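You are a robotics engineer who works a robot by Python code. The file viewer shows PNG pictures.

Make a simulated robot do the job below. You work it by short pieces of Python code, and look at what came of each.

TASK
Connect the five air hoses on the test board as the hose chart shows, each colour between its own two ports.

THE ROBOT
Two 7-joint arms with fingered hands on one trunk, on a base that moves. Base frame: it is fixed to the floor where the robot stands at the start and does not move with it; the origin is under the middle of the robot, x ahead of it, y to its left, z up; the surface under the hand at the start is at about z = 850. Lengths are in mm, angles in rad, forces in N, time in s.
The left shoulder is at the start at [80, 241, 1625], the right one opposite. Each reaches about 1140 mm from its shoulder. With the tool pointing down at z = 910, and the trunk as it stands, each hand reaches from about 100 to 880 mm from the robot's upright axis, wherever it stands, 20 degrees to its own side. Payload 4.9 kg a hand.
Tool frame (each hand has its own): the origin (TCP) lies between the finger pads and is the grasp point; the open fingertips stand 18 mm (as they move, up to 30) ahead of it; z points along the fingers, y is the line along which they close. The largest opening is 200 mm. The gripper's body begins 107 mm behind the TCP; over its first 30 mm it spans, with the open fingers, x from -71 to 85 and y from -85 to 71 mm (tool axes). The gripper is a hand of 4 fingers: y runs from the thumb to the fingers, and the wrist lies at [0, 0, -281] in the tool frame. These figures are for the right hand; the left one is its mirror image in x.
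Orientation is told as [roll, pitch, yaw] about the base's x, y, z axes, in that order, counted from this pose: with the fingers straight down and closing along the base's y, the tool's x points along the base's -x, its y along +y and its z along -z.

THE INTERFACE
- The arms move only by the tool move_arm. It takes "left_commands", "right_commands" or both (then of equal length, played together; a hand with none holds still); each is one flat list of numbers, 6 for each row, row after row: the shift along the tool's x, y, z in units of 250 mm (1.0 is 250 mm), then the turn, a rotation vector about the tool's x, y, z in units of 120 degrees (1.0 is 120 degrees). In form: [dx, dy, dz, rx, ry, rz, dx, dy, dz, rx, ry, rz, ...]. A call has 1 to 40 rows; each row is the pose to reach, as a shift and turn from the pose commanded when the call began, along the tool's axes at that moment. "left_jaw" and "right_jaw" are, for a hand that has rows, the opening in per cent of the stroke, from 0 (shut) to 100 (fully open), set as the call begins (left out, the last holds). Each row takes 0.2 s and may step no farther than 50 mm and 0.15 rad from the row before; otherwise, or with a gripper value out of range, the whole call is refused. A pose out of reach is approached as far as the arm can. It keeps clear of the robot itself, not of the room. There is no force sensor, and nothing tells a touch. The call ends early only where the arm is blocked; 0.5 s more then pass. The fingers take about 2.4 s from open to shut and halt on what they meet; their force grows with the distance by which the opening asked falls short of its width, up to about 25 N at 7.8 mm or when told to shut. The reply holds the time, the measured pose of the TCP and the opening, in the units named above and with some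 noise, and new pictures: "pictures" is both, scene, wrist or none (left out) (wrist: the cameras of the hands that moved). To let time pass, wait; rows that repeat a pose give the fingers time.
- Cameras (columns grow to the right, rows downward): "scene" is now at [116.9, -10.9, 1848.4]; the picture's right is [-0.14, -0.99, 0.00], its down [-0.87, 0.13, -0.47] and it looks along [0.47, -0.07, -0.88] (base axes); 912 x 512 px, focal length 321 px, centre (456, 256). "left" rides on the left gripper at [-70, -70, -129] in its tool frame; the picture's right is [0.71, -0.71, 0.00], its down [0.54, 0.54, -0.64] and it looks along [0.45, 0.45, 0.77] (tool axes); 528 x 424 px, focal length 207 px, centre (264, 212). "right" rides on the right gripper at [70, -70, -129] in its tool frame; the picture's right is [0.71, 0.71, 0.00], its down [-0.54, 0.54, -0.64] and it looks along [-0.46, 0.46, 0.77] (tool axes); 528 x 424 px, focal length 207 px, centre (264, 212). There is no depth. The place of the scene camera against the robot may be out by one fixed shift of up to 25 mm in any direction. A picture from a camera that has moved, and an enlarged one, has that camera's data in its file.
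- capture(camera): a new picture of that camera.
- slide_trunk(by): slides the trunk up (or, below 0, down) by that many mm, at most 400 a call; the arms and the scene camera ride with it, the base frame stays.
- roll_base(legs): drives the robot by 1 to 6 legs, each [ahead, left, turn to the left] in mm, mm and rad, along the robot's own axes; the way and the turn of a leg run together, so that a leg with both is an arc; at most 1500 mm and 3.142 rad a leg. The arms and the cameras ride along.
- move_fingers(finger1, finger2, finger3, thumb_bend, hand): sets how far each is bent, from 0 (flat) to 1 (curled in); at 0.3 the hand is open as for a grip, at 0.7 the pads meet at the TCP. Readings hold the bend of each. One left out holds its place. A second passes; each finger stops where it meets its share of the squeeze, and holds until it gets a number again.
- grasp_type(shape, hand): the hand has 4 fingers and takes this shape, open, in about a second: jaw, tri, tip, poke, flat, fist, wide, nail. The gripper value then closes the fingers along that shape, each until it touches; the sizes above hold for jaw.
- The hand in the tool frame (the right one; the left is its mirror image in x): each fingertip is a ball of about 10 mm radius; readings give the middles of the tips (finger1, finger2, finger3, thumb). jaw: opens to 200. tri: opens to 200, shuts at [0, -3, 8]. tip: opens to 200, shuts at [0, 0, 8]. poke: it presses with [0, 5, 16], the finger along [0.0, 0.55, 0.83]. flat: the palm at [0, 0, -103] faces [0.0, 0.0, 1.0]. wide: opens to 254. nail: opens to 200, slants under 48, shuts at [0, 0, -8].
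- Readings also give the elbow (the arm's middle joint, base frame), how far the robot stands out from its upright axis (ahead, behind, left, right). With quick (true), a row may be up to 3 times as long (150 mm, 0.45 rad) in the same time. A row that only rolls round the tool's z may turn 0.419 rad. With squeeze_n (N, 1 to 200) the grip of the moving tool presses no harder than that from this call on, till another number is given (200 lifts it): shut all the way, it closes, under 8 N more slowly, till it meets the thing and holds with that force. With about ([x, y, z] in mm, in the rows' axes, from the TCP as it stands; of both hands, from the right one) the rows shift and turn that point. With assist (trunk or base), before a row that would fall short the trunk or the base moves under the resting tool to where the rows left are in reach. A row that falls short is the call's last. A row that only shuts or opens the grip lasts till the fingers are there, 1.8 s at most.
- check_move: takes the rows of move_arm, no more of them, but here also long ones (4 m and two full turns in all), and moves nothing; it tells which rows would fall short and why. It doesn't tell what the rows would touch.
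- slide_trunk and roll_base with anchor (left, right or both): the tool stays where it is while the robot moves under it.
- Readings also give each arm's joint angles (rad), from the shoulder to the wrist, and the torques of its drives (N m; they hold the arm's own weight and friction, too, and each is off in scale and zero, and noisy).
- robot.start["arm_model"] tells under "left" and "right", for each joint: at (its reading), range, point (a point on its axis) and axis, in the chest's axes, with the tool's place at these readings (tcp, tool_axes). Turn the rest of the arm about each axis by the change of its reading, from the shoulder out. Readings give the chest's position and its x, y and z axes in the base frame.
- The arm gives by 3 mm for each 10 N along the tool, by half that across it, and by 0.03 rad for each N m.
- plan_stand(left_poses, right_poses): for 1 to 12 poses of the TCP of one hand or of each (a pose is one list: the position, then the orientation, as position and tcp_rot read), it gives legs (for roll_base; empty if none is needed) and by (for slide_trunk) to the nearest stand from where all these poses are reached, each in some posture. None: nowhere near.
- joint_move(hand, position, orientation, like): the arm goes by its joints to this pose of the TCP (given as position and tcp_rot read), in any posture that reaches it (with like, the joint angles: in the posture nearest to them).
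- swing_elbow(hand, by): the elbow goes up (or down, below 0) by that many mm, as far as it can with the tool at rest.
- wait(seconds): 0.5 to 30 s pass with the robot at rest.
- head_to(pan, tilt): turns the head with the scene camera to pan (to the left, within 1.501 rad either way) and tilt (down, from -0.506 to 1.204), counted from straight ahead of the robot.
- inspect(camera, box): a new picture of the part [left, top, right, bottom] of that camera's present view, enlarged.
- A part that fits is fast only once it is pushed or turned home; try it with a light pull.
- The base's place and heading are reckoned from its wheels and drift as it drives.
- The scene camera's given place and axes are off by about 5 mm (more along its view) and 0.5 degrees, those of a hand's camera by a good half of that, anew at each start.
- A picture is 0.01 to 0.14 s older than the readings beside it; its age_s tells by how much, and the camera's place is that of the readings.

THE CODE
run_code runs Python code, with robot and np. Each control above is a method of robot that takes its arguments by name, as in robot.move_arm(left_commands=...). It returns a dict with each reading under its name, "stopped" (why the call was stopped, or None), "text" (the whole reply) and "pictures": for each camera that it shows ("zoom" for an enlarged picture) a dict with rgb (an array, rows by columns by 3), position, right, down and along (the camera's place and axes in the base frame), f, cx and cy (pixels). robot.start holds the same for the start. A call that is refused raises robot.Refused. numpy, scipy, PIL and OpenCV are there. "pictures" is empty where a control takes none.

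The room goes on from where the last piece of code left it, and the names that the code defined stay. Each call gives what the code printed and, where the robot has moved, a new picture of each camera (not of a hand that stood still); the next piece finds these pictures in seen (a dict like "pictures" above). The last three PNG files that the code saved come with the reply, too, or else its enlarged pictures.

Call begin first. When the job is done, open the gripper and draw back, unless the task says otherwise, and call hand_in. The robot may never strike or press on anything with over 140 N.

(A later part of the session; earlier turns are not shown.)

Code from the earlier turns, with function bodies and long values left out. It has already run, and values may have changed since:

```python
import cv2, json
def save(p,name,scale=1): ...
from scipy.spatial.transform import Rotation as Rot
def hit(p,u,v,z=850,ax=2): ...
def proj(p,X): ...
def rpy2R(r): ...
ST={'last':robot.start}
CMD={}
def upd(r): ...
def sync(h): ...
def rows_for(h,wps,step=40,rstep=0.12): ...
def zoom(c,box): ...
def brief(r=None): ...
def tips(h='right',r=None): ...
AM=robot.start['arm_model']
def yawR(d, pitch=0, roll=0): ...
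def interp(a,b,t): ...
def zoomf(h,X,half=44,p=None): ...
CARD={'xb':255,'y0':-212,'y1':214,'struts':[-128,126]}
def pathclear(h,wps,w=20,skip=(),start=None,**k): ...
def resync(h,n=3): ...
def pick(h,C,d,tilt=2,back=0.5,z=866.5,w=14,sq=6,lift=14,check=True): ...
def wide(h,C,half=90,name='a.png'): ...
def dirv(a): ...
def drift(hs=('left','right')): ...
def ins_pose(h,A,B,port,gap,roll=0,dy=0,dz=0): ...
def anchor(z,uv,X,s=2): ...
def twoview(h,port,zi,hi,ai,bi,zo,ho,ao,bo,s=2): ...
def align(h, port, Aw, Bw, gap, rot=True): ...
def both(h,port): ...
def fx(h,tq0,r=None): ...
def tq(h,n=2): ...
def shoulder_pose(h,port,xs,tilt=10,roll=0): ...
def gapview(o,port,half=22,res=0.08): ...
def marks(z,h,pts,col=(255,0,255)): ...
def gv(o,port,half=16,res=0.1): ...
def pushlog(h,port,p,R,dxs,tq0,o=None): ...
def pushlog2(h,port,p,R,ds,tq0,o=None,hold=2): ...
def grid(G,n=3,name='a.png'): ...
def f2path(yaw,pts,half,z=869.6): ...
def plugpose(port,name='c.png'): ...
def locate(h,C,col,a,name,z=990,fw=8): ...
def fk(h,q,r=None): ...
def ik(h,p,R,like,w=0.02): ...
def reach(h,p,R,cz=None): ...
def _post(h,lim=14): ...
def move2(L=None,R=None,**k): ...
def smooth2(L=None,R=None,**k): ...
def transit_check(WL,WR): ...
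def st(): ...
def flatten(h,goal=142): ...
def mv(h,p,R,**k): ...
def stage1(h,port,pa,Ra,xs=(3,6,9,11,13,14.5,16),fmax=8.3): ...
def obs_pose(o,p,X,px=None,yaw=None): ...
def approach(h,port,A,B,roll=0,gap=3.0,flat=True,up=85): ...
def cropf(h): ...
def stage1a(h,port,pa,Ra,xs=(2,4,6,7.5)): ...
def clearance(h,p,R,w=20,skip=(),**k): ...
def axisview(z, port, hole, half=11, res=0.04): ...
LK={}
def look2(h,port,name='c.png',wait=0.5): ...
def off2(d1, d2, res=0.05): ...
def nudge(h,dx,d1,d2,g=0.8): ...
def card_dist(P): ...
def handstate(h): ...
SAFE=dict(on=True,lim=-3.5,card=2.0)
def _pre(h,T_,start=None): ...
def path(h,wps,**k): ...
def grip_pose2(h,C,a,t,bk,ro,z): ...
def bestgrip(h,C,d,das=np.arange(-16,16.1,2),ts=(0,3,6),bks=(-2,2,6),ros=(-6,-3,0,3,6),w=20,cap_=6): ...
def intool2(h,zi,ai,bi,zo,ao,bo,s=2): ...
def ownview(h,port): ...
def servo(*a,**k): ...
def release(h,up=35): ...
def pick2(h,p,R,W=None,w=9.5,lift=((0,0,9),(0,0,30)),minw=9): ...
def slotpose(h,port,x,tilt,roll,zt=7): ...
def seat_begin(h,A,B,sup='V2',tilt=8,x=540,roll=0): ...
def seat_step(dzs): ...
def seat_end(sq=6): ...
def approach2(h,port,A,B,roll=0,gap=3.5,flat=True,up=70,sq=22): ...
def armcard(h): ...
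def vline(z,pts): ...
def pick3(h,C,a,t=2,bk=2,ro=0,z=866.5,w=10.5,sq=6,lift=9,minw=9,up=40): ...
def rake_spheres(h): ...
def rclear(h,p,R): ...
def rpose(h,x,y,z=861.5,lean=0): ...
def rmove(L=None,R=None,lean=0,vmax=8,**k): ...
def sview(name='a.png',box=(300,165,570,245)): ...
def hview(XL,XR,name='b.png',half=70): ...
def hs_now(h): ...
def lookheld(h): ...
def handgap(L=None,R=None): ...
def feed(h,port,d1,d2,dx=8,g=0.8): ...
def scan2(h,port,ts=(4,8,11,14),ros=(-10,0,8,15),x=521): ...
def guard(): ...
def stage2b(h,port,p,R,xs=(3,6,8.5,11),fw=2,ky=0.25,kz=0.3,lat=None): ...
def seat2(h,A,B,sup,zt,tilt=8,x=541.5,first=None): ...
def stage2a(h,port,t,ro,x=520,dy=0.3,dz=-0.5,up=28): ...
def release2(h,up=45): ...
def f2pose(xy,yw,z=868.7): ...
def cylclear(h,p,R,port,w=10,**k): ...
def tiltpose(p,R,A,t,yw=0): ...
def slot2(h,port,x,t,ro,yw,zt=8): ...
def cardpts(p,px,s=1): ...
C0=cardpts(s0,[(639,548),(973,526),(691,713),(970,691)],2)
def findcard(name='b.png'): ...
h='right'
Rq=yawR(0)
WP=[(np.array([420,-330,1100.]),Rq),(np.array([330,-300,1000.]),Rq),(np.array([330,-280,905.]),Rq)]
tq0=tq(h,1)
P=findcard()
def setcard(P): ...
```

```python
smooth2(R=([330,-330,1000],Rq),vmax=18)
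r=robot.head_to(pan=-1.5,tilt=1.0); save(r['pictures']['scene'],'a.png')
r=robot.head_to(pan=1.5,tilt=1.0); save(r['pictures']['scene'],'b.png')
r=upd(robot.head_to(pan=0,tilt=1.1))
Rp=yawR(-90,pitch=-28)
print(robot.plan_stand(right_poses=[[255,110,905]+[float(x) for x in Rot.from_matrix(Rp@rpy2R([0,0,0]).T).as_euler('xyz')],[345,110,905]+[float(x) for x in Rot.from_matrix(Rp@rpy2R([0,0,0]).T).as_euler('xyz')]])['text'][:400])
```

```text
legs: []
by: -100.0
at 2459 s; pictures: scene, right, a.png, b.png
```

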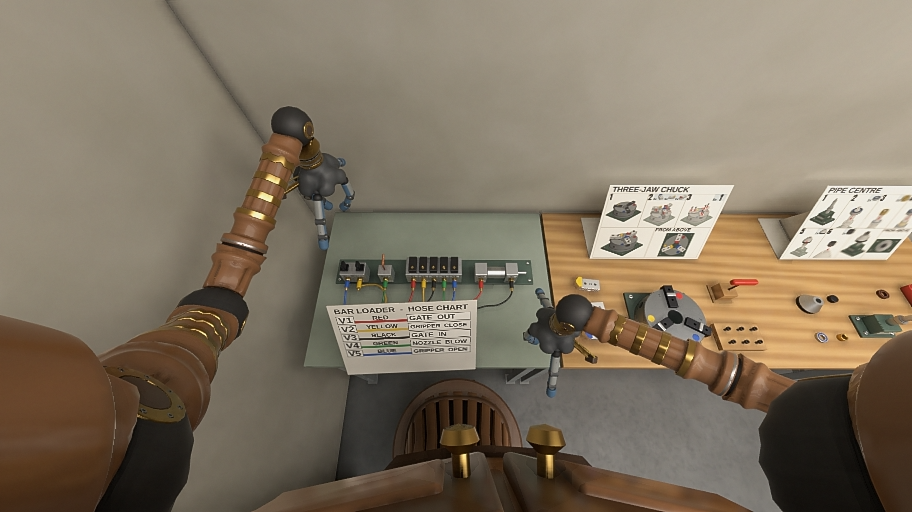

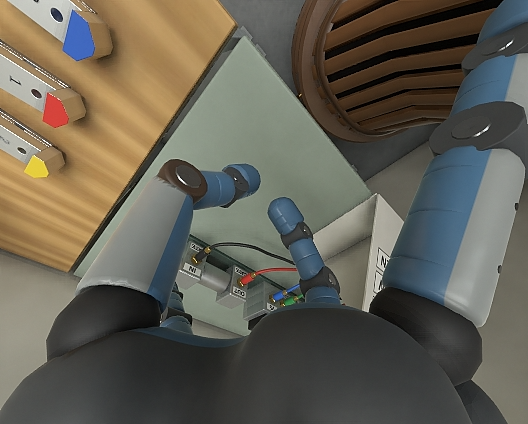

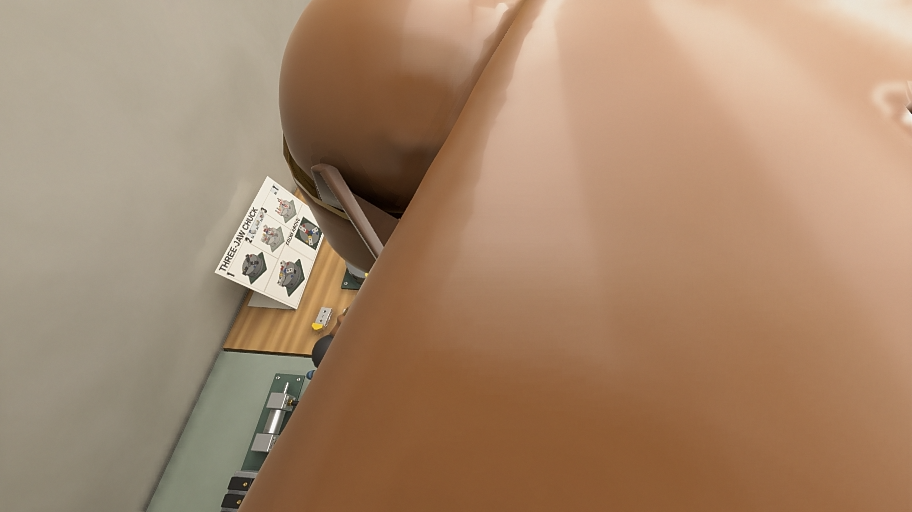

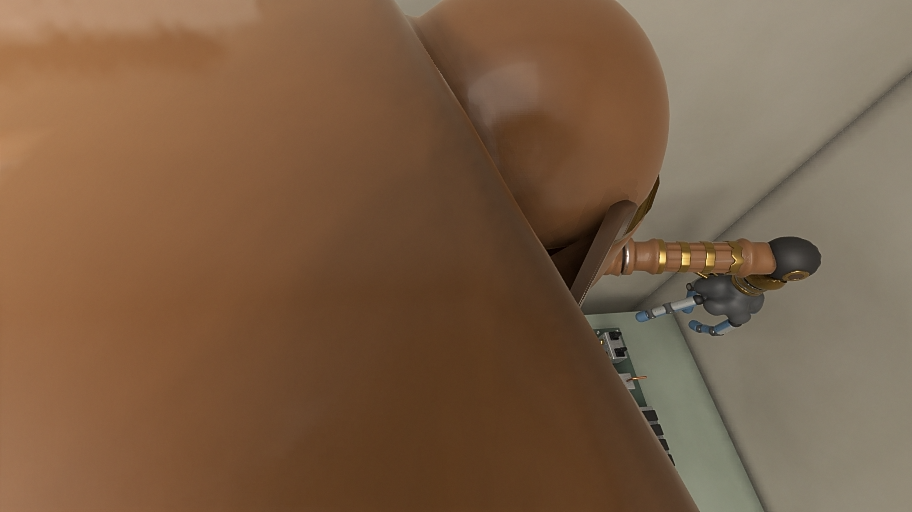

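```python
smooth2(R=([330,-450,1150],yawR(45)),vmax=20,wmax=0.1); smooth2(R=([300,-520,1150],yawR(105)),vmax=20,wmax=0.1); brief()
r=robot.capture(camera='right'); pr=r['pictures']['right']; save(pr,'a.png',2)
for X in ([-300,-81,0],[-600,-81,0],[-600,220,0],[-600,-380,0],[-900,-81,0]): print(X,np.round(np.array(proj(pr,np.array(X,float)))*2))
```

```text
left_elbow [275.2, 372.2, 1415.4]; right_elbow [121.9, -767.9, 1717.7]; stands out [840.0, 300.0, 532.0, 767.0]; robot x, y, heading [1.8, -81.2, 0.001]; chest position [4.3, -80.4, 1759.8]; 
[-300, -81, 0] [506. 374.]
[-600, -81, 0] [545. 427.]
[-600, 220, 0] [484. 454.]
[-600, -380, 0] [613. 398.]
[-900, -81, 0] [577. 471.]
at 2467 s; pictures: scene, right, a.png
```

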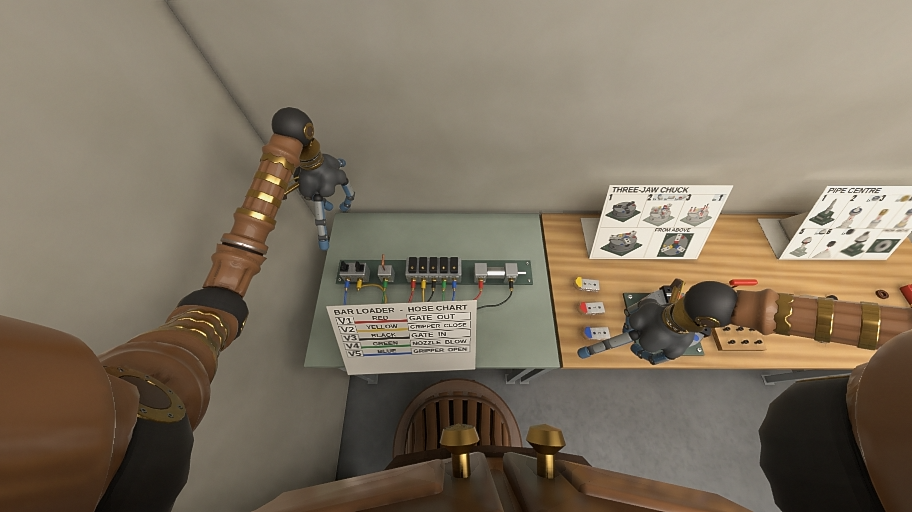

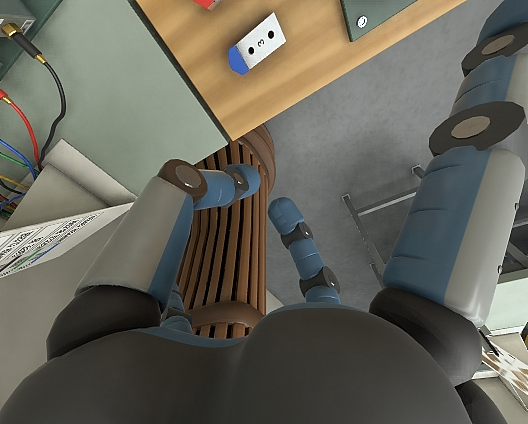

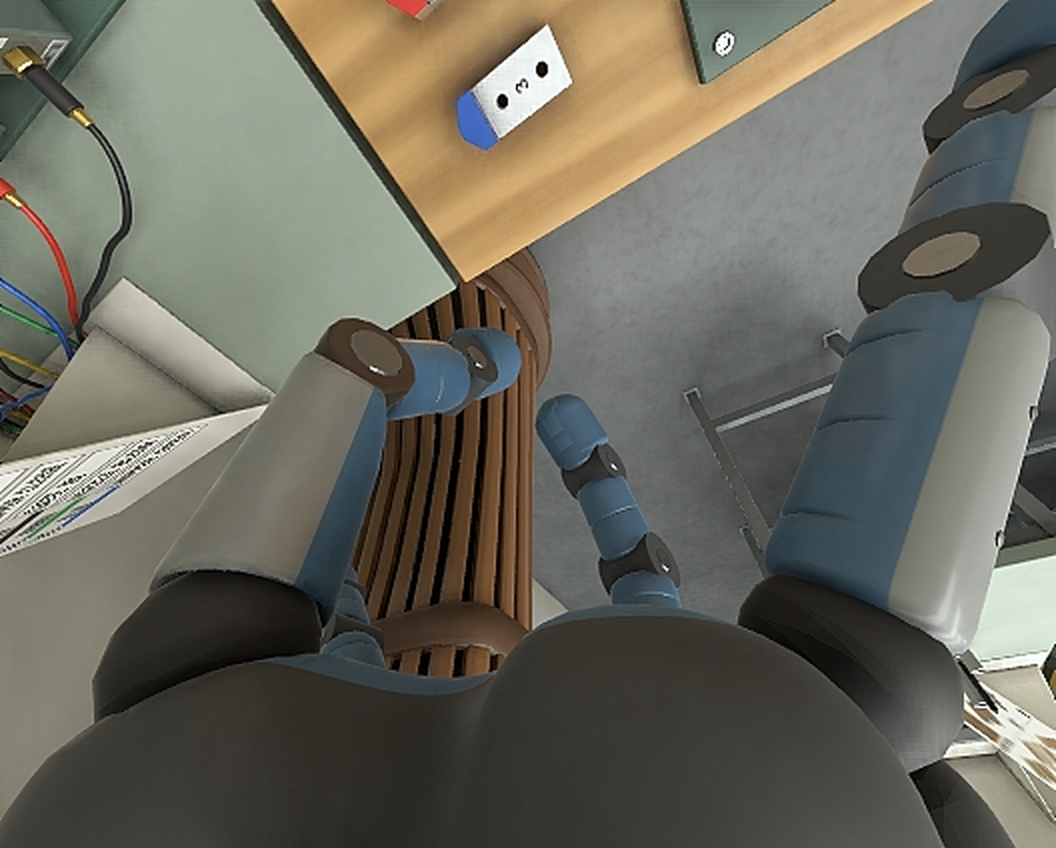

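```python
print(hit(pr,692/2,396/2,0),hit(pr,832/2,338/2,0),hit(pr,747/2,532/2,0))
smooth2(R=([380,-450,1150],yawR(50)),vmax=20,wmax=0.1); smooth2(R=([470,-360,1170],yawR(0)),vmax=20,wmax=0.1); brief()
for xx in (680,600,520,430): print(xx,clearance('left',[xx,290,1200],CMD['left'][1],18)[:2])
print(armcard('left'))
```

```text
[-744.81 -643.99    0.  ] [ -742.15 -1131.23     0.  ] [-1759.57  -645.66     0.  ]
left_elbow [276.4, 368.0, 1407.9]; right_elbow [163.6, -640.4, 1458.0]; stands out [840.0, 300.0, 533.0, 655.0]; robot x, y, heading [1.8, -81.2, 0.001]; chest position [5.7, -79.2, 1758.3]; 
680 [(57.5, 'backwall', 'f3'), (153.0, 'leftwall', 'cam')]
600 [(97.0, 'card', 'f1'), (137.5, 'backwall', 'f3')]
520 [(83.0, 'card', 'f1'), (153.0, 'leftwall', 'cam')]
430 [(67.2, 'card', 'f2'), (153.0, 'leftwall', 'cam')]
253.4
at 2473 s; pictures: scene, right
```

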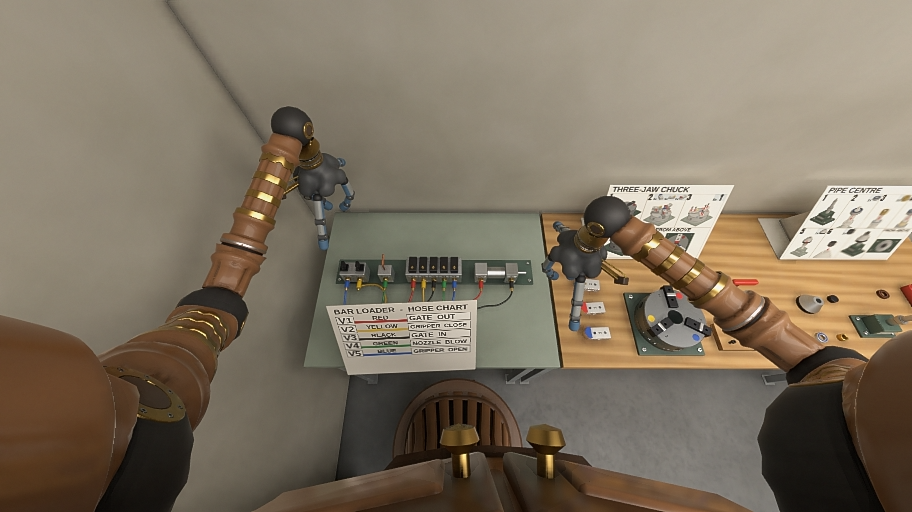

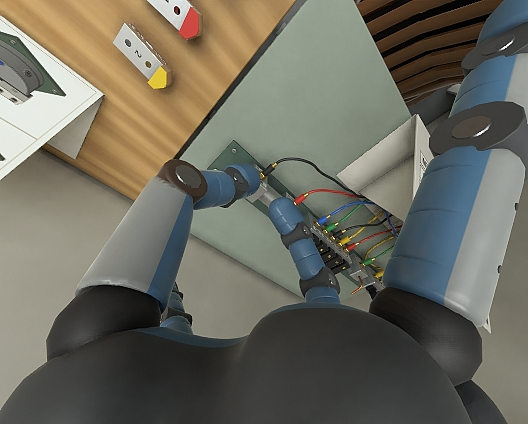

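```python
r=upd(robot.roll_base(legs=[[-240,0,0]])); print(r['stopped']); upd(robot.wait(seconds=0.5)); sync('left'); sync('right'); brief(); print(CMD['left'][0],CMD['right'][0])
r=upd(robot.head_to(pan=0.2,tilt=1.05))
Rp=yawR(-90,pitch=-28)
WP=[(np.array([170,-330,1050.]),yawR(-45,pitch=-14)),(np.array([170,-200,960.]),Rp),(np.array([200,110,910.]),Rp),(np.array([345,110,905.]),Rp)]
rows,end=rows_for(h,WP,100,0.4); r=robot.check_move(right_commands=[float(x) for r_ in rows for x in r_]); print(r['text'][:600])
print(pathclear(h,WP[:3],0,f1=(115,6),f3=(115,6)))
```

```text
None
left_elbow [32.6, 375.6, 1413.3]; right_elbow [-70.6, -641.2, 1457.1]; stands out [840.0, 300.0, 533.0, 655.0]; robot x, y, heading [-239.4, -77.2, 0.002]; chest position [-230.7, -77.5, 1758.2]; 
[ 439.7  293.5 1198.5] [ 234.8 -354.2 1171.2]
right hand would fall short: row 5, 6, 7 (row 5: joint 3 at its end (1 is at the shoulder); short by 53.0 mm and 0.279 rad; another posture of the arm reaches the last pose; with assist the robot looks for a place from which the rows are in reach)
right fingertips at the last pose, as now bent (base frame): [[338.0, 253.0, 915.0], [364.0, 107.0, 905.0], [338.0, -39.0, 915.0], [331.0, 107.0, 888.0]]
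[(-32.0, 'card', 'palm'), (70.8, 'table', 'f2'), (220.6, 'chuckjaws', 'f3'), (292.9, 'plugV1', 'f2')]
at 2477 s; pictures: scene, right, left
```

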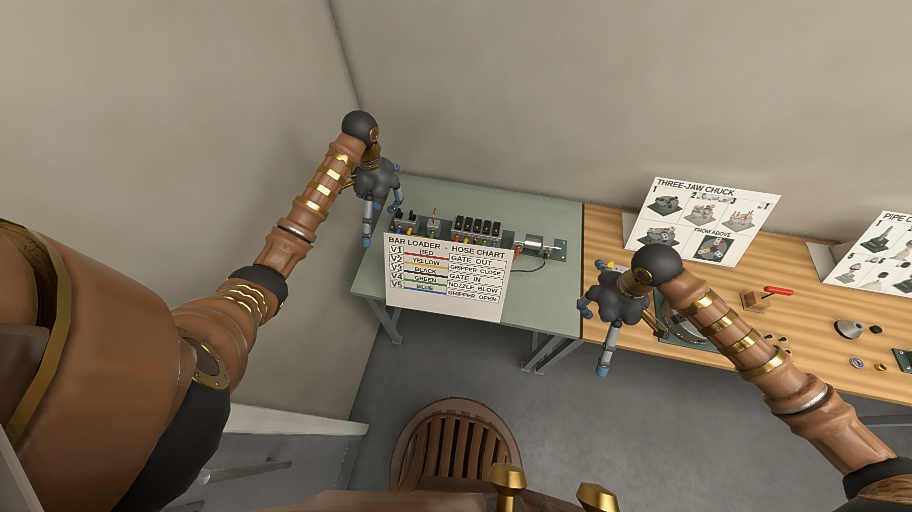

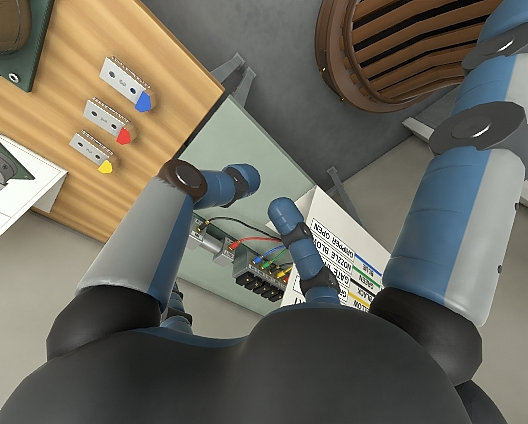

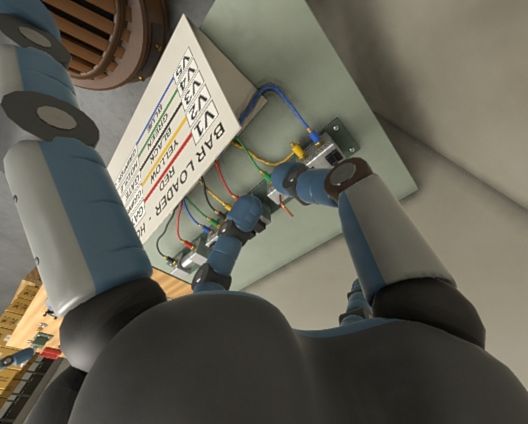

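```python
def card_dist(P):
    c,s_=np.cos(np.radians(CARD['yaw'])),np.sin(np.radians(CARD['yaw'])); D_=P[:,:2]-CARD['o']; A_=D_@[c,s_]; B_=D_@[-s_,c]; Z=P[:,2]
    a=np.array([-194,850.]); b=np.array([-41,1118.]); Q=np.c_[A_,Z]
    t=np.clip((Q-a)@(b-a)/((b-a)@(b-a)),0,1); d=np.linalg.norm(Q-(a+t[:,None]*(b-a)),axis=1)-3
    dy=np.maximum(np.maximum(-B_,B_-420),0); D=np.hypot(np.maximum(d,0),dy); front=A_<-194+(Z-850)*153/268
    for ys in (83,335):
        e=(A_-(-8-0.3*(Z-853)))*0.96; e=np.maximum(np.maximum(e,Z-1070),0)
        D=np.where(front,D,np.minimum(D,np.hypot(e,np.maximum(np.abs(B_-ys)-3,0))))
    return D
print(ST['last']['right_joint angles'],AM['right']['range'])
def chk(WP):
    rows,end=rows_for(h,WP,80,0.3); r=robot.check_move(right_commands=[float(x) for r_ in rows for x in r_]); return r['text'].split('\n')[0][:230]
for pit in (-20,-24):
    Rp=yawR(-90,pitch=pit); print(pit,chk([(np.array([235,-330,1050.]),yawR(-60)),(np.array([225,-50,980.]),yawR(-90,pitch=-5)),(np.array([235,105,915.]),Rp),(np.array([345,105,905.]),Rp)]))
for pit in (0,-10):
    Rp=yawR(0,pitch=pit); print('y0',pit,chk([(np.array([130,-330,1000.]),Rp),(np.array([110,100,890.]),Rp),(np.array([210,100,885.]),Rp)]))
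```

```text
[1.428, 0.873, -2.005, 2.117, 0.766, -1.63, -0.749] [[-1.8675, 1.8675], [-1.15192, 2.16421], [-2.56563, 2.56563], [0.03491, 2.56563], [-2.86234, 2.86234], [-2.00713, 2.00713], [-3.00197, 3.00197]]
-20 every row is in reach
-24 every row is in reach
y0 0 every row is in reach
y0 -10 right hand would fall short: row 4, 5 (row 4: joint 3 at its end (1 is at the shoulder); short by 74.0 mm and 0.0 rad; another posture of the arm reaches the last pose; with assist the robot looks for a place from which the rows a
at 2477 s; pictures: scene
```

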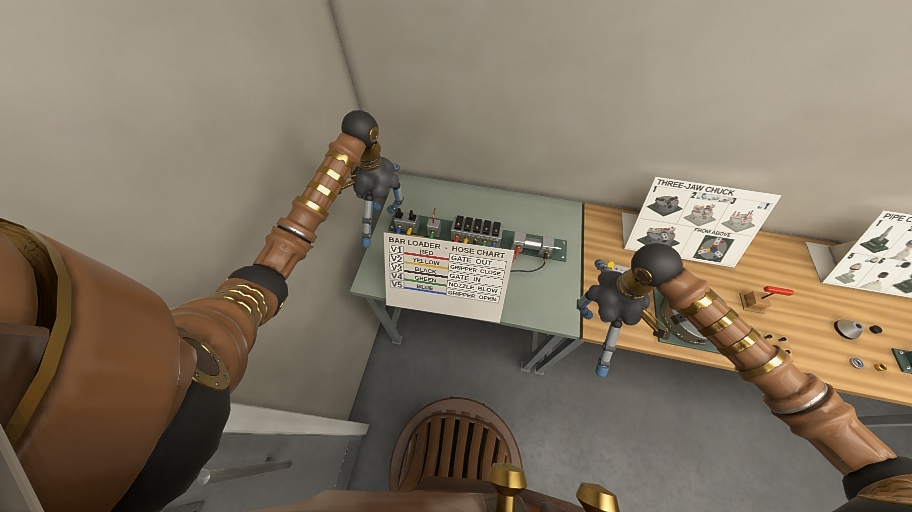

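```python
Rp=Rot.from_euler('z',np.radians(-3.8)).as_matrix()@yawR(-90,pitch=-24)
WP=[(np.array([235,-330,1050.]),yawR(-60)),(np.array([225,-50,980.]),yawR(-90,pitch=-5)),(np.array([235,100,905.]),Rp)]
print(pathclear(h,WP,0,f1=(115,6),f3=(115,6)),pathclear(h,WP,0)); print(chk(WP+[(np.array([335,95,900.]),Rp)]))
for xx in (240,250,260): print(xx,clearance(h,[xx,100,900],Rp,0,f1=(115,6),f3=(115,6))[:2])
print(handgap(R=(np.array([340,100,900.]),Rp)))
```

```text
[(12.9, 'card', 'f1'), (44.9, 'table', 'f1'), (179.8, 'chuckjaws', 'f3'), (252.8, 'plugV1', 'f2')] [(16.6, 'card', 'f2'), (46.0, 'table', 'f2'), (182.1, 'chuckjaws', 'f3'), (252.8, 'plugV1', 'f2')]
every row is in reach
240 [(6.1, 'card', 'f1'), (38.3, 'table', 'f1')]
250 [(-2.6, 'card', 'f1'), (35.1, 'table', 'f1')]
260 [(-10.5, 'card', 'f1'), (31.3, 'table', 'th')]
(145.5, 'f1', 'wrist')
at 2477 s; pictures: scene
```

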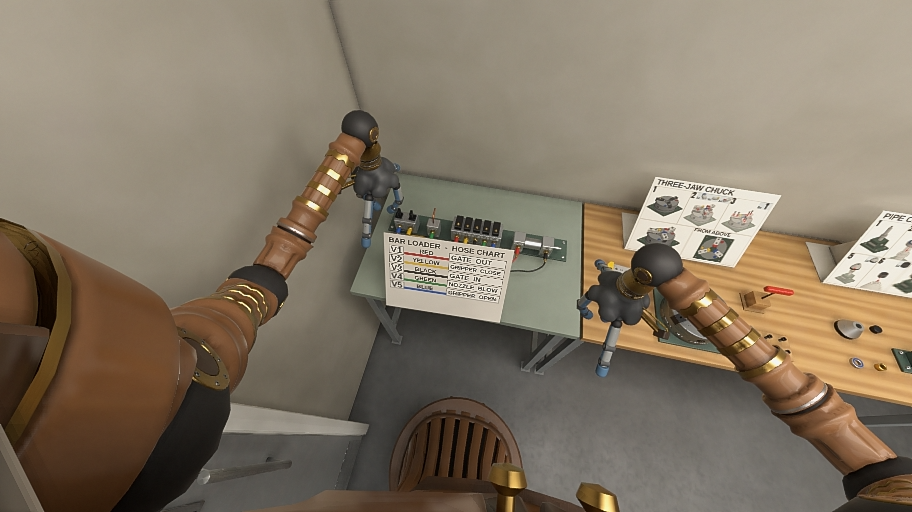

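```python
def findcard(name='b.png',box=(330,180,600,340),top_only=False):
    z=zoom('scene',box); im=np.asarray(z['rgb']).astype(int)
    m=((im[...,0]>140)&(im[...,0]>im[...,1]+2)&(im[...,0]-im[...,2]<38)).astype(np.uint8)
    m=cv2.morphologyEx(m,cv2.MORPH_OPEN,np.ones((3,3),np.uint8)); cs,_=cv2.findContours(m,cv2.RETR_EXTERNAL,cv2.CHAIN_APPROX_NONE); c=max(cs,key=cv2.contourArea)[:,0]
    px=[c[np.argmin(c[:,0]+c[:,1])],c[np.argmin(-c[:,0]+c[:,1])],c[np.argmin(c[:,0]-c[:,1])],c[np.argmin(-c[:,0]-c[:,1])]]
    P=cardpts(z,px); o=np.asarray(z['rgb']).copy()
    for q in px: cv2.circle(o,tuple(int(t) for t in q),5,(255,0,255),1)
    save(dict(rgb=o),name); d=P[0]-P[1]; print('corners-start',np.round(P-C0)[:,:2].tolist(),'yaw',round(np.degrees(np.arctan2(-d[0],d[1])),1)); LK['zc']=z; return P
P=findcard('a.png')
WP=[(np.array([225,-330,1050.]),yawR(-60)),(np.array([215,-50,980.]),yawR(-90,pitch=-5)),(np.array([222,100,905.]),Rp)]
print(chk(WP))
```

```text
corners-start [[-110.0, 8.0], [-61.0, 8.0], [-109.0, -8.0], [-62.0, -8.0]] yaw 2.6
every row is in reach
at 2477 s; pictures: scene, a.png
```

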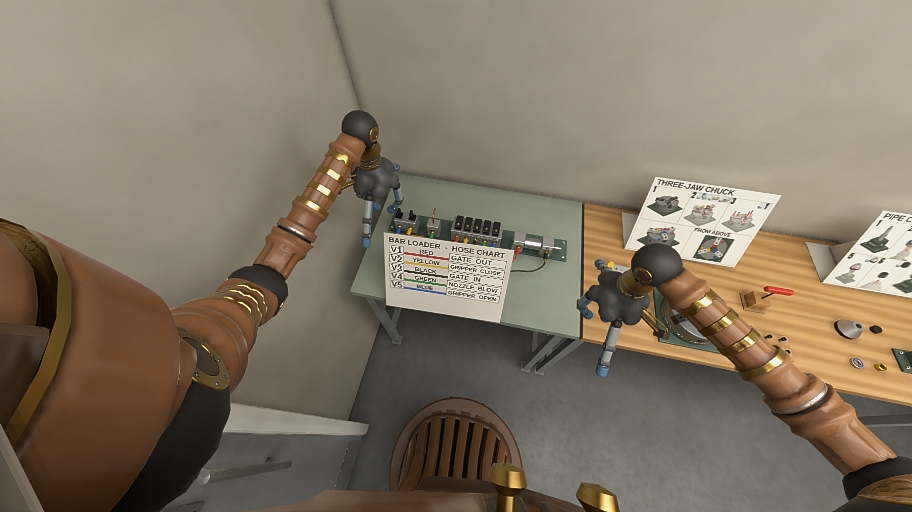

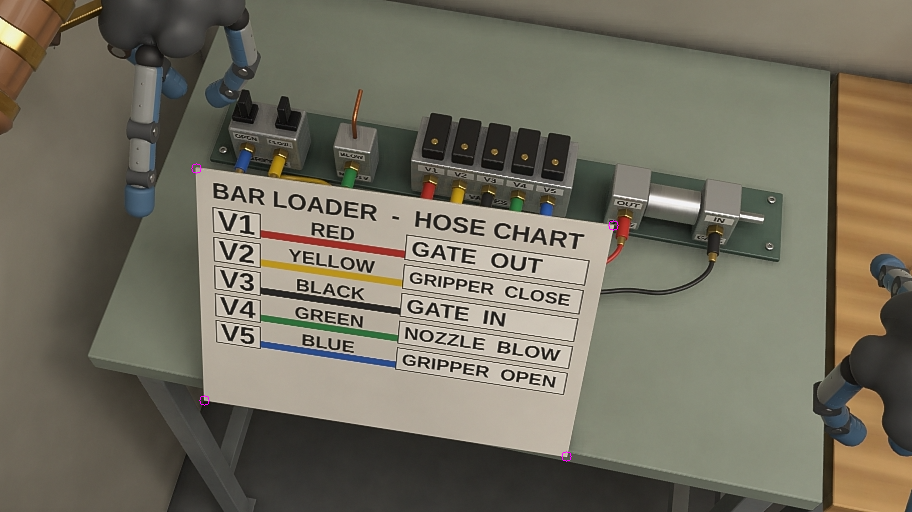

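```python
smooth2(R=WP[0],vmax=20,right_jaw=0,squeeze_n=12); smooth2(R=WP[1],vmax=22); smooth2(R=WP[2],vmax=16); brief(); tips(h)
resync(h,2); tq0=tq(h,1)
SAFE['on']=False
try:
    for xx in (245,262,280):
        mv(h,[xx,100,900],Rp,step=3.5,hold=1); print(np.round(fx(h,tq0),1))
finally: SAFE['on']=True
P=findcard('a.png')
```

```text
left_elbow [34.8, 372.7, 1411.1]; right_elbow [-147.1, -179.2, 1333.6]; stands out [839.0, 300.0, 536.0, 328.0]; robot x, y, heading [-239.5, -77.2, 0.002]; chest position [-232.2, -74.0, 1758.3]; 
tip 0.0 [0.26, 0.71, 0.27, 0.7] [[116.1, 0.0, 6.5], [0.6, 6.1, 7.7], [-115.1, 0.3, 6.5], [-0.3, -7.9, 7.5]]
right at [243.4  99.5 901.7] err [-1.6 -0.5  1.7] rerr [-0. -2. -2.] elbow [-142.4, -157.8, 1338.1] q [ 1.47 -0.31 -2.1   1.05 -0.66 -0.96  1.  ]
[-0.8  1.1  2. ]
right at [261.2 101.2 902.3] err [-0.8  1.2  2.3] rerr [-4. -3.  7.] elbow [-130.1, -148.8, 1344.7] q [ 1.53 -0.34 -2.09  1.01 -0.69 -0.92  0.96]
[-0.6  0.3  2.2]
right at [279.  101.3 901.5] err [-1.   1.3  1.5] rerr [-8. -5.  1.] elbow [-119.1, -129.9, 1350.5] q [ 1.57 -0.4  -2.04  0.96 -0.74 -0.89  0.91]
[-1.6  0.8  6.1]
corners-start [[-77.0, -3.0], [-62.0, -2.0], [-76.0, -9.0], [-60.0, -9.0]] yaw -1.9
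at 2497 s; pictures: scene, right, a.png
```

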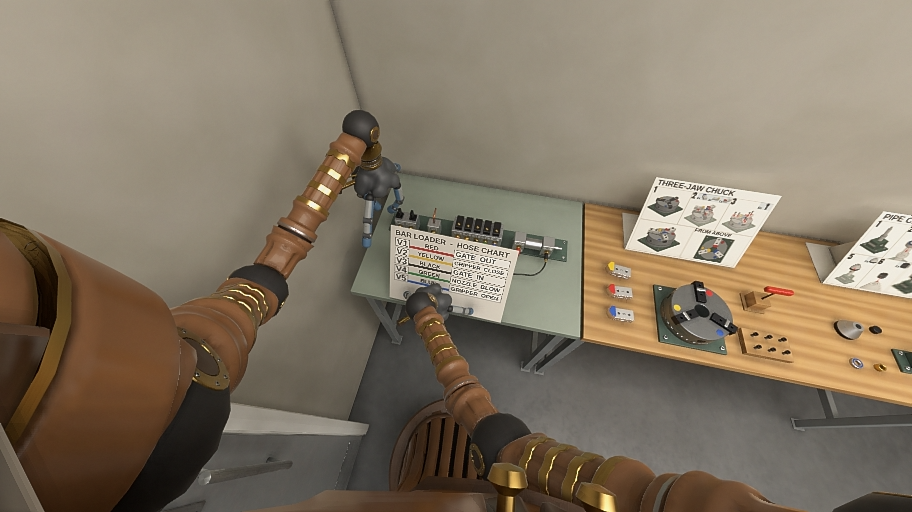

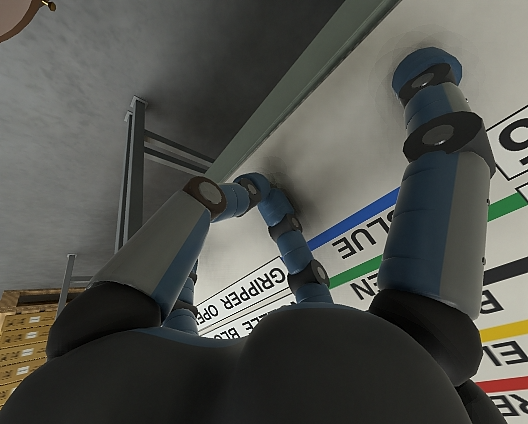

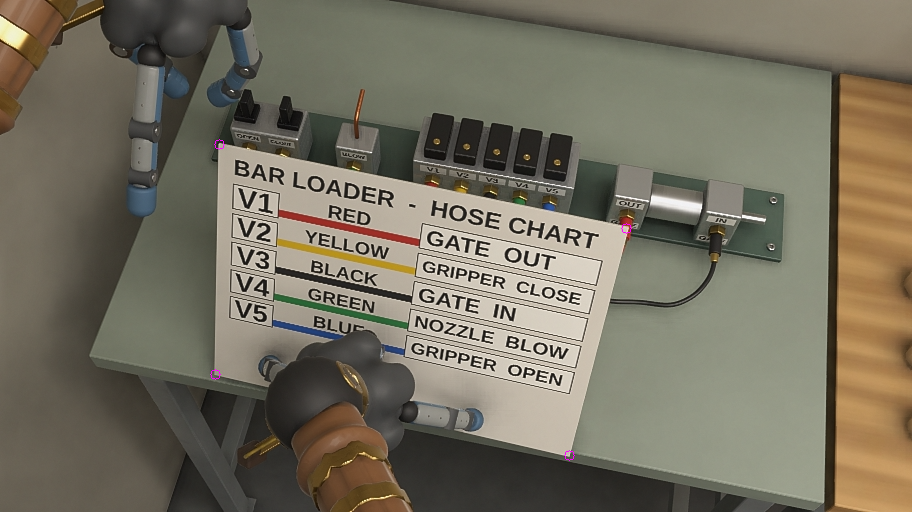

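```python
SAFE['on']=False
try:
    for xx in (294,308):
        mv(h,[xx,102,900],Rp,step=3,hold=1); print(np.round(fx(h,tq0),1))
finally: SAFE['on']=True
P=findcard('a.png',box=(330,170,600,330)); brief()
save(zoomf('left',np.array([520,200,880.]),100),'b.png',2)
```

```text
right at [294.1 102.8 903.4] err [0.1 0.8 3.4] rerr [-8. -5.  1.] elbow [-108.8, -119.2, 1358.6] q [ 1.63 -0.43 -2.04  0.92 -0.78 -0.86  0.89]
[1.  1.5 0.8]
right at [305.8 102.8 903.8] err [-2.2  0.8  3.8] rerr [-7. -4.  4.] elbow [-99.8, -102.3, 1368.1] q [ 1.66 -0.48 -1.97  0.89 -0.83 -0.82  0.84]
[0.5 2.2 1.4]
corners-start [[-41.0, -10.0], [-46.0, -9.0], [-40.0, -7.0], [-46.0, -6.0]] yaw -4.8
left_elbow [34.8, 372.7, 1411.1]; right_elbow [-99.8, -102.3, 1368.1]; stands out [839.0, 300.0, 536.0, 329.0]; robot x, y, heading [-239.5, -77.2, 0.002]; chest position [-232.0, -73.8, 1758.7];
at 2500 s; pictures: scene, right, a.png, b.png
```

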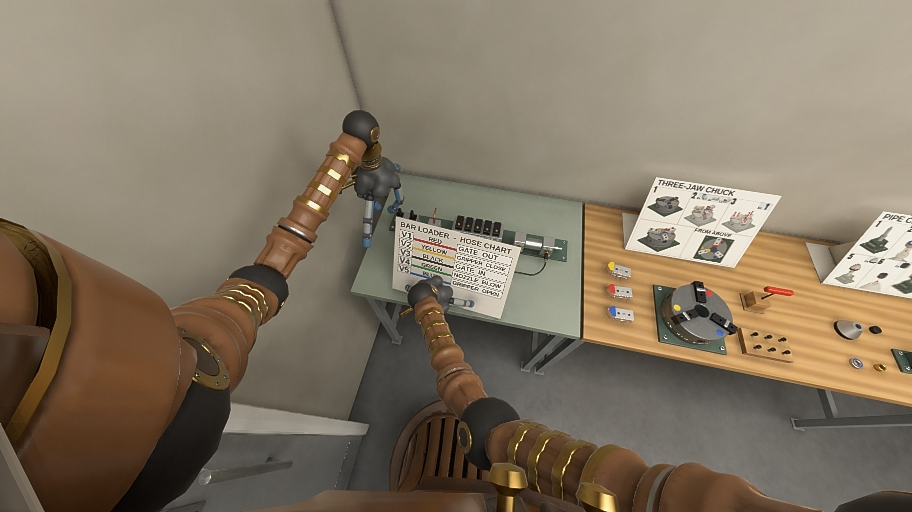

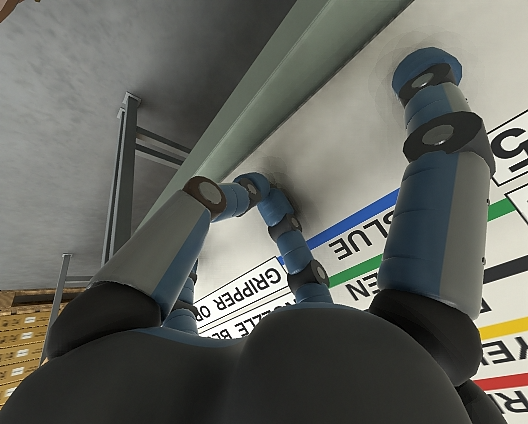

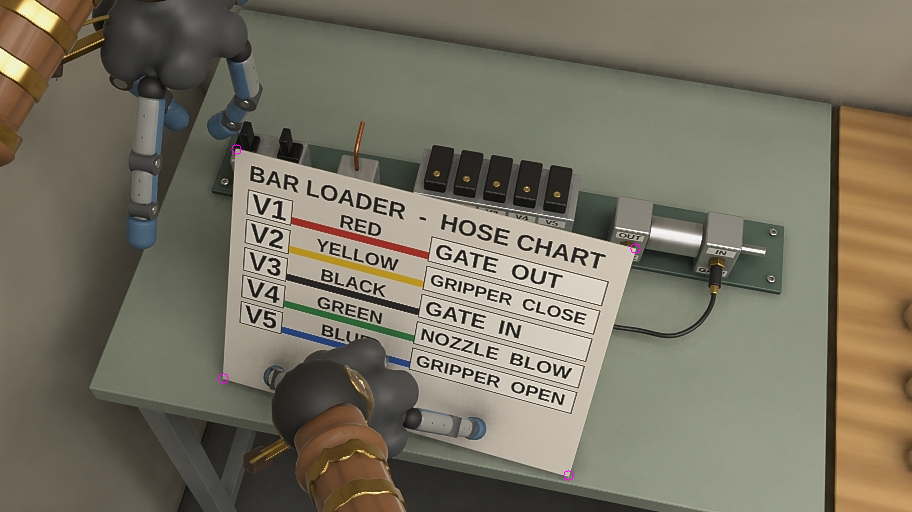

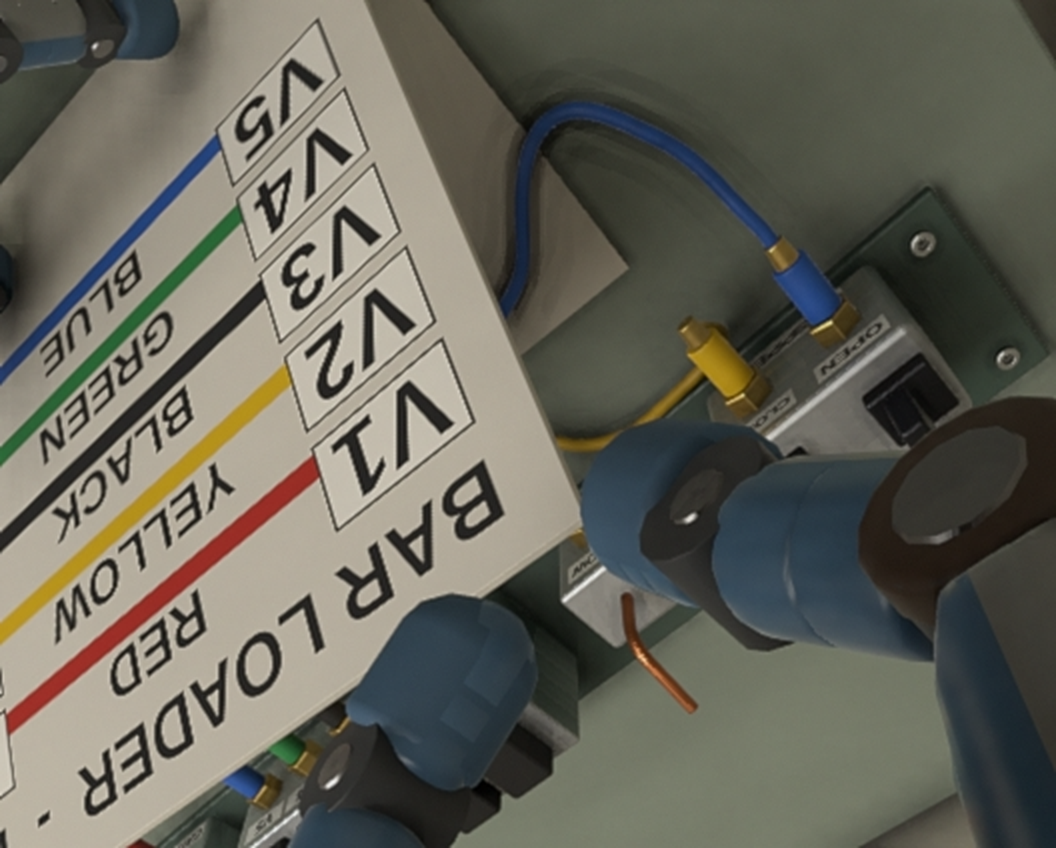

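```python
setcard(P)
LP=(np.array([590,290,1200.]),yawR(-180,roll=-3)); print(reach('left',*LP),pathclear('left',[LP],18))
smooth2(L=interp(CMD['left'],LP,0.5),vmax=14); smooth2(L=LP,vmax=14); brief()
save(zoomf('left',np.array([510,170,880.]),90),'a.png',2); save(zoomf('left',np.array([500,-40,880.]),50),'b.png',2)
```

```text
{'xb': 255, 'y0': -212, 'y1': 214, 'struts': [-121, 131], 'o': array([ 476.36, -148.32]), 'yaw': -4.356939259108183}
812.6932810223457 [(59.5, 'card', 'f2'), (146.0, 'leftwall', 'cam'), (147.5, 'backwall', 'f3'), (209.5, 'jaws', 'th')]
left_elbow [168.7, 332.1, 1509.0]; right_elbow [-102.1, -104.2, 1366.0]; stands out [989.0, 300.0, 501.0, 328.0]; robot x, y, heading [-239.5, -77.2, 0.002]; chest position [-231.7, -74.2, 1759.2];
at 2505 s; pictures: scene, left, a.png, b.png
```

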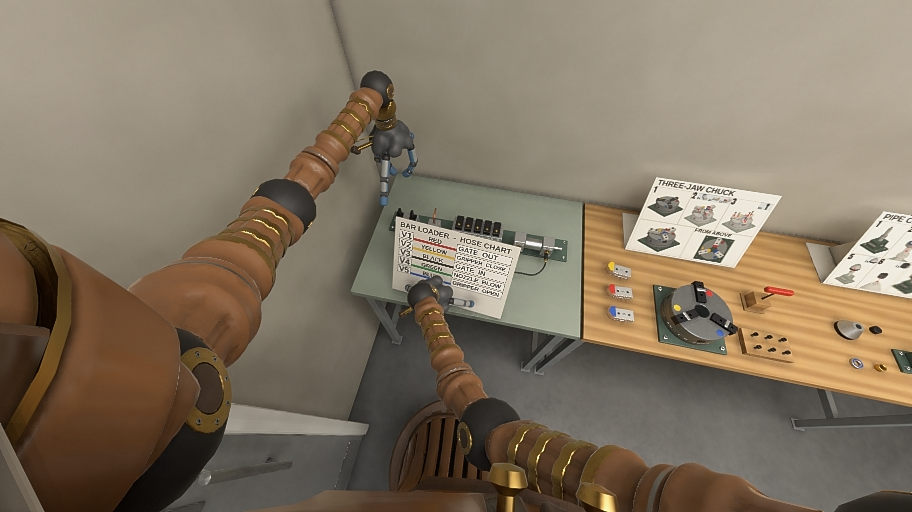

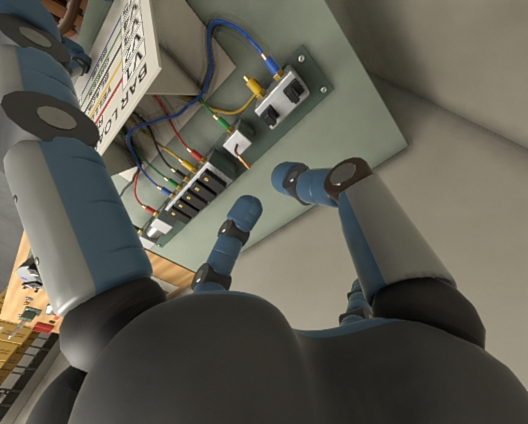

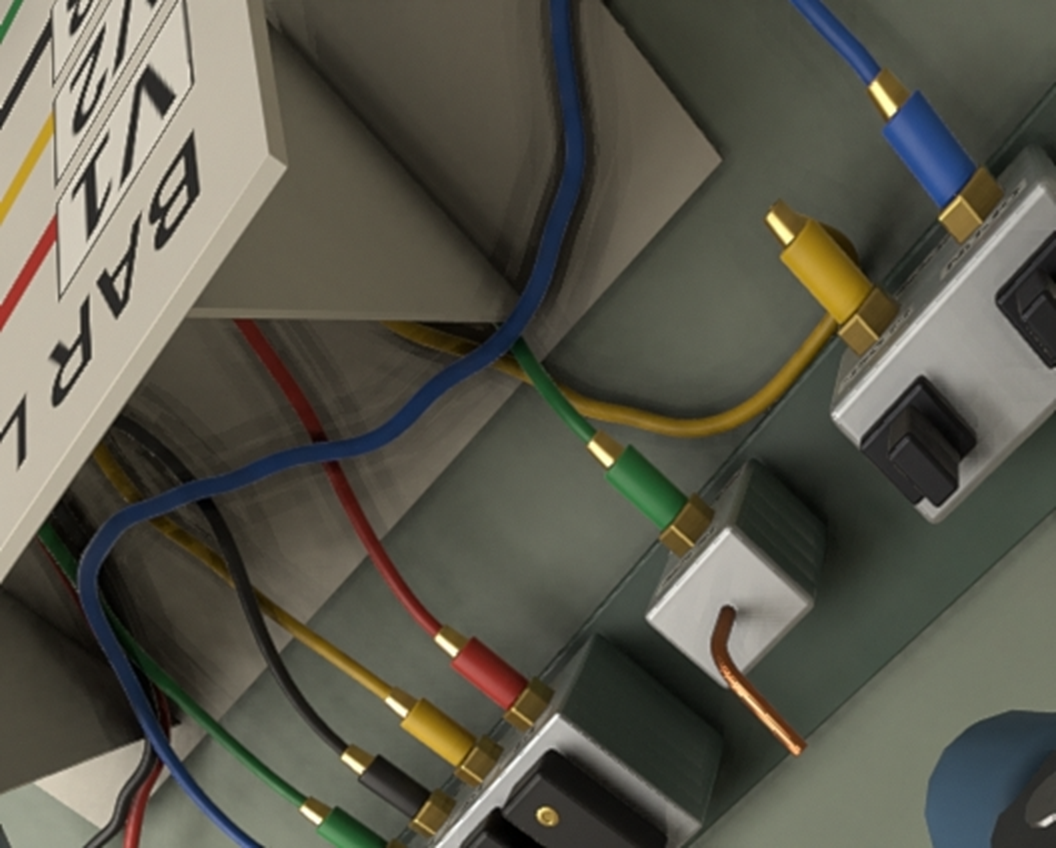

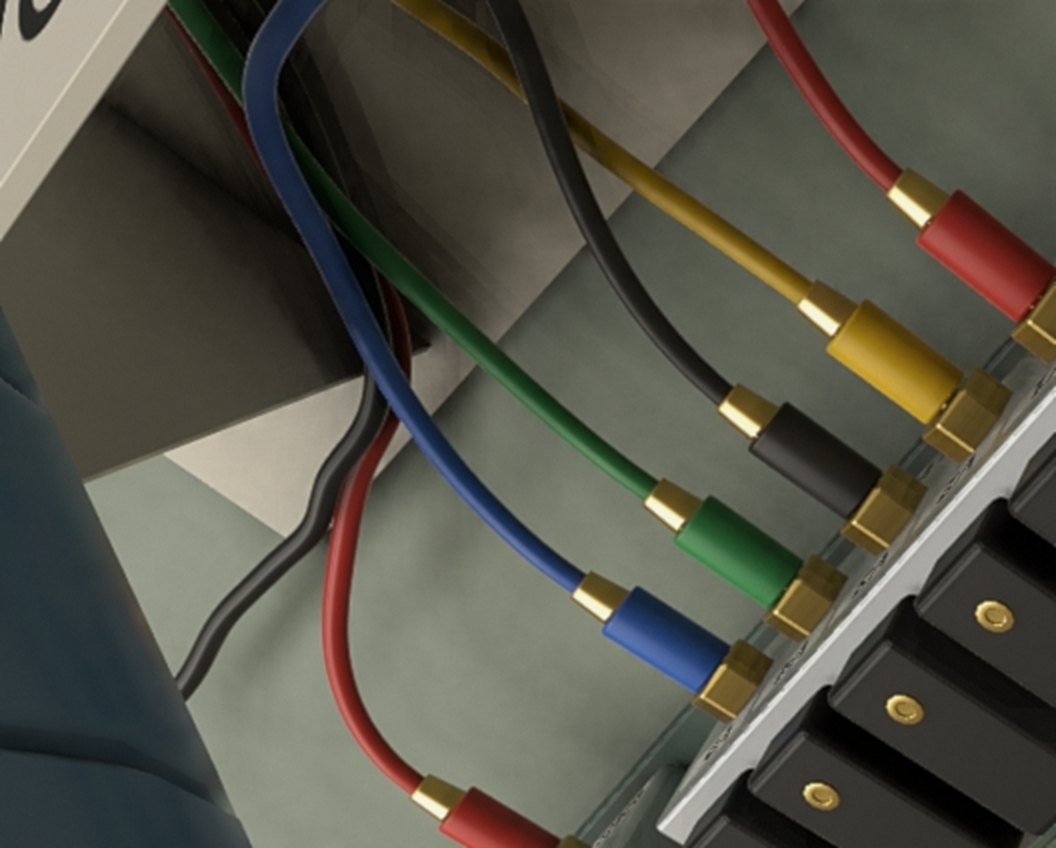

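```python
SAFE['on']=False
try:
    mv(h,[298,102,900],Rp,step=4,verbose=False); mv(h,[298,68,900],Rp,step=8,verbose=False); tq0=tq(h,1)
    for xx in (310,322,335):
        mv(h,[xx,69+(xx-310)*0.12,900],Rp,step=3,hold=1); print(np.round(fx(h,tq0),1))
finally: SAFE['on']=True
P=findcard('c.png',box=(330,170,600,330)); brief()
save(zoomf('left',np.array([510,170,880.]),90),'a.png',2); save(zoomf('left',np.array([500,-40,880.]),50),'b.png',2)
```

```text
right at [309.   70.2 902.8] err [-1.   1.2  2.8] rerr [-7. -4.  2.] elbow [-117.2, -126.1, 1357.0] q [ 1.59 -0.42 -1.92  0.99 -0.75 -0.84  0.78]
[ 2.5  0.9 -1.9]
right at [320.5  71.9 902.6] err [-1.5   1.46  2.6 ] rerr [-7. -2.  0.] elbow [-102.5, -116.9, 1361.6] q [ 1.64 -0.44 -1.92  0.95 -0.78 -0.82  0.76]
[ 3.5  1.1 -2.3]
right at [333.2  73.  902.6] err [-1.8  1.   2.6] rerr [-7. -4.  2.] elbow [-93.9, -109.8, 1368.5] q [ 1.7  -0.47 -1.93  0.91 -0.8  -0.8   0.74]
[ 4.4  1.6 -2.1]
corners-start [[-22.0, -3.0], [-7.0, -3.0], [-21.0, -8.0], [-8.0, -8.0]] yaw -2.0
left_elbow [169.4, 337.0, 1508.1]; right_elbow [-93.9, -109.8, 1368.5]; stands out [989.0, 300.0, 501.0, 331.0]; robot x, y, heading [-239.5, -77.2, 0.002]; chest position [-231.8, -73.1, 1758.2];
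at 2512 s; pictures: scene, right, c.png, a.png, b.png
```

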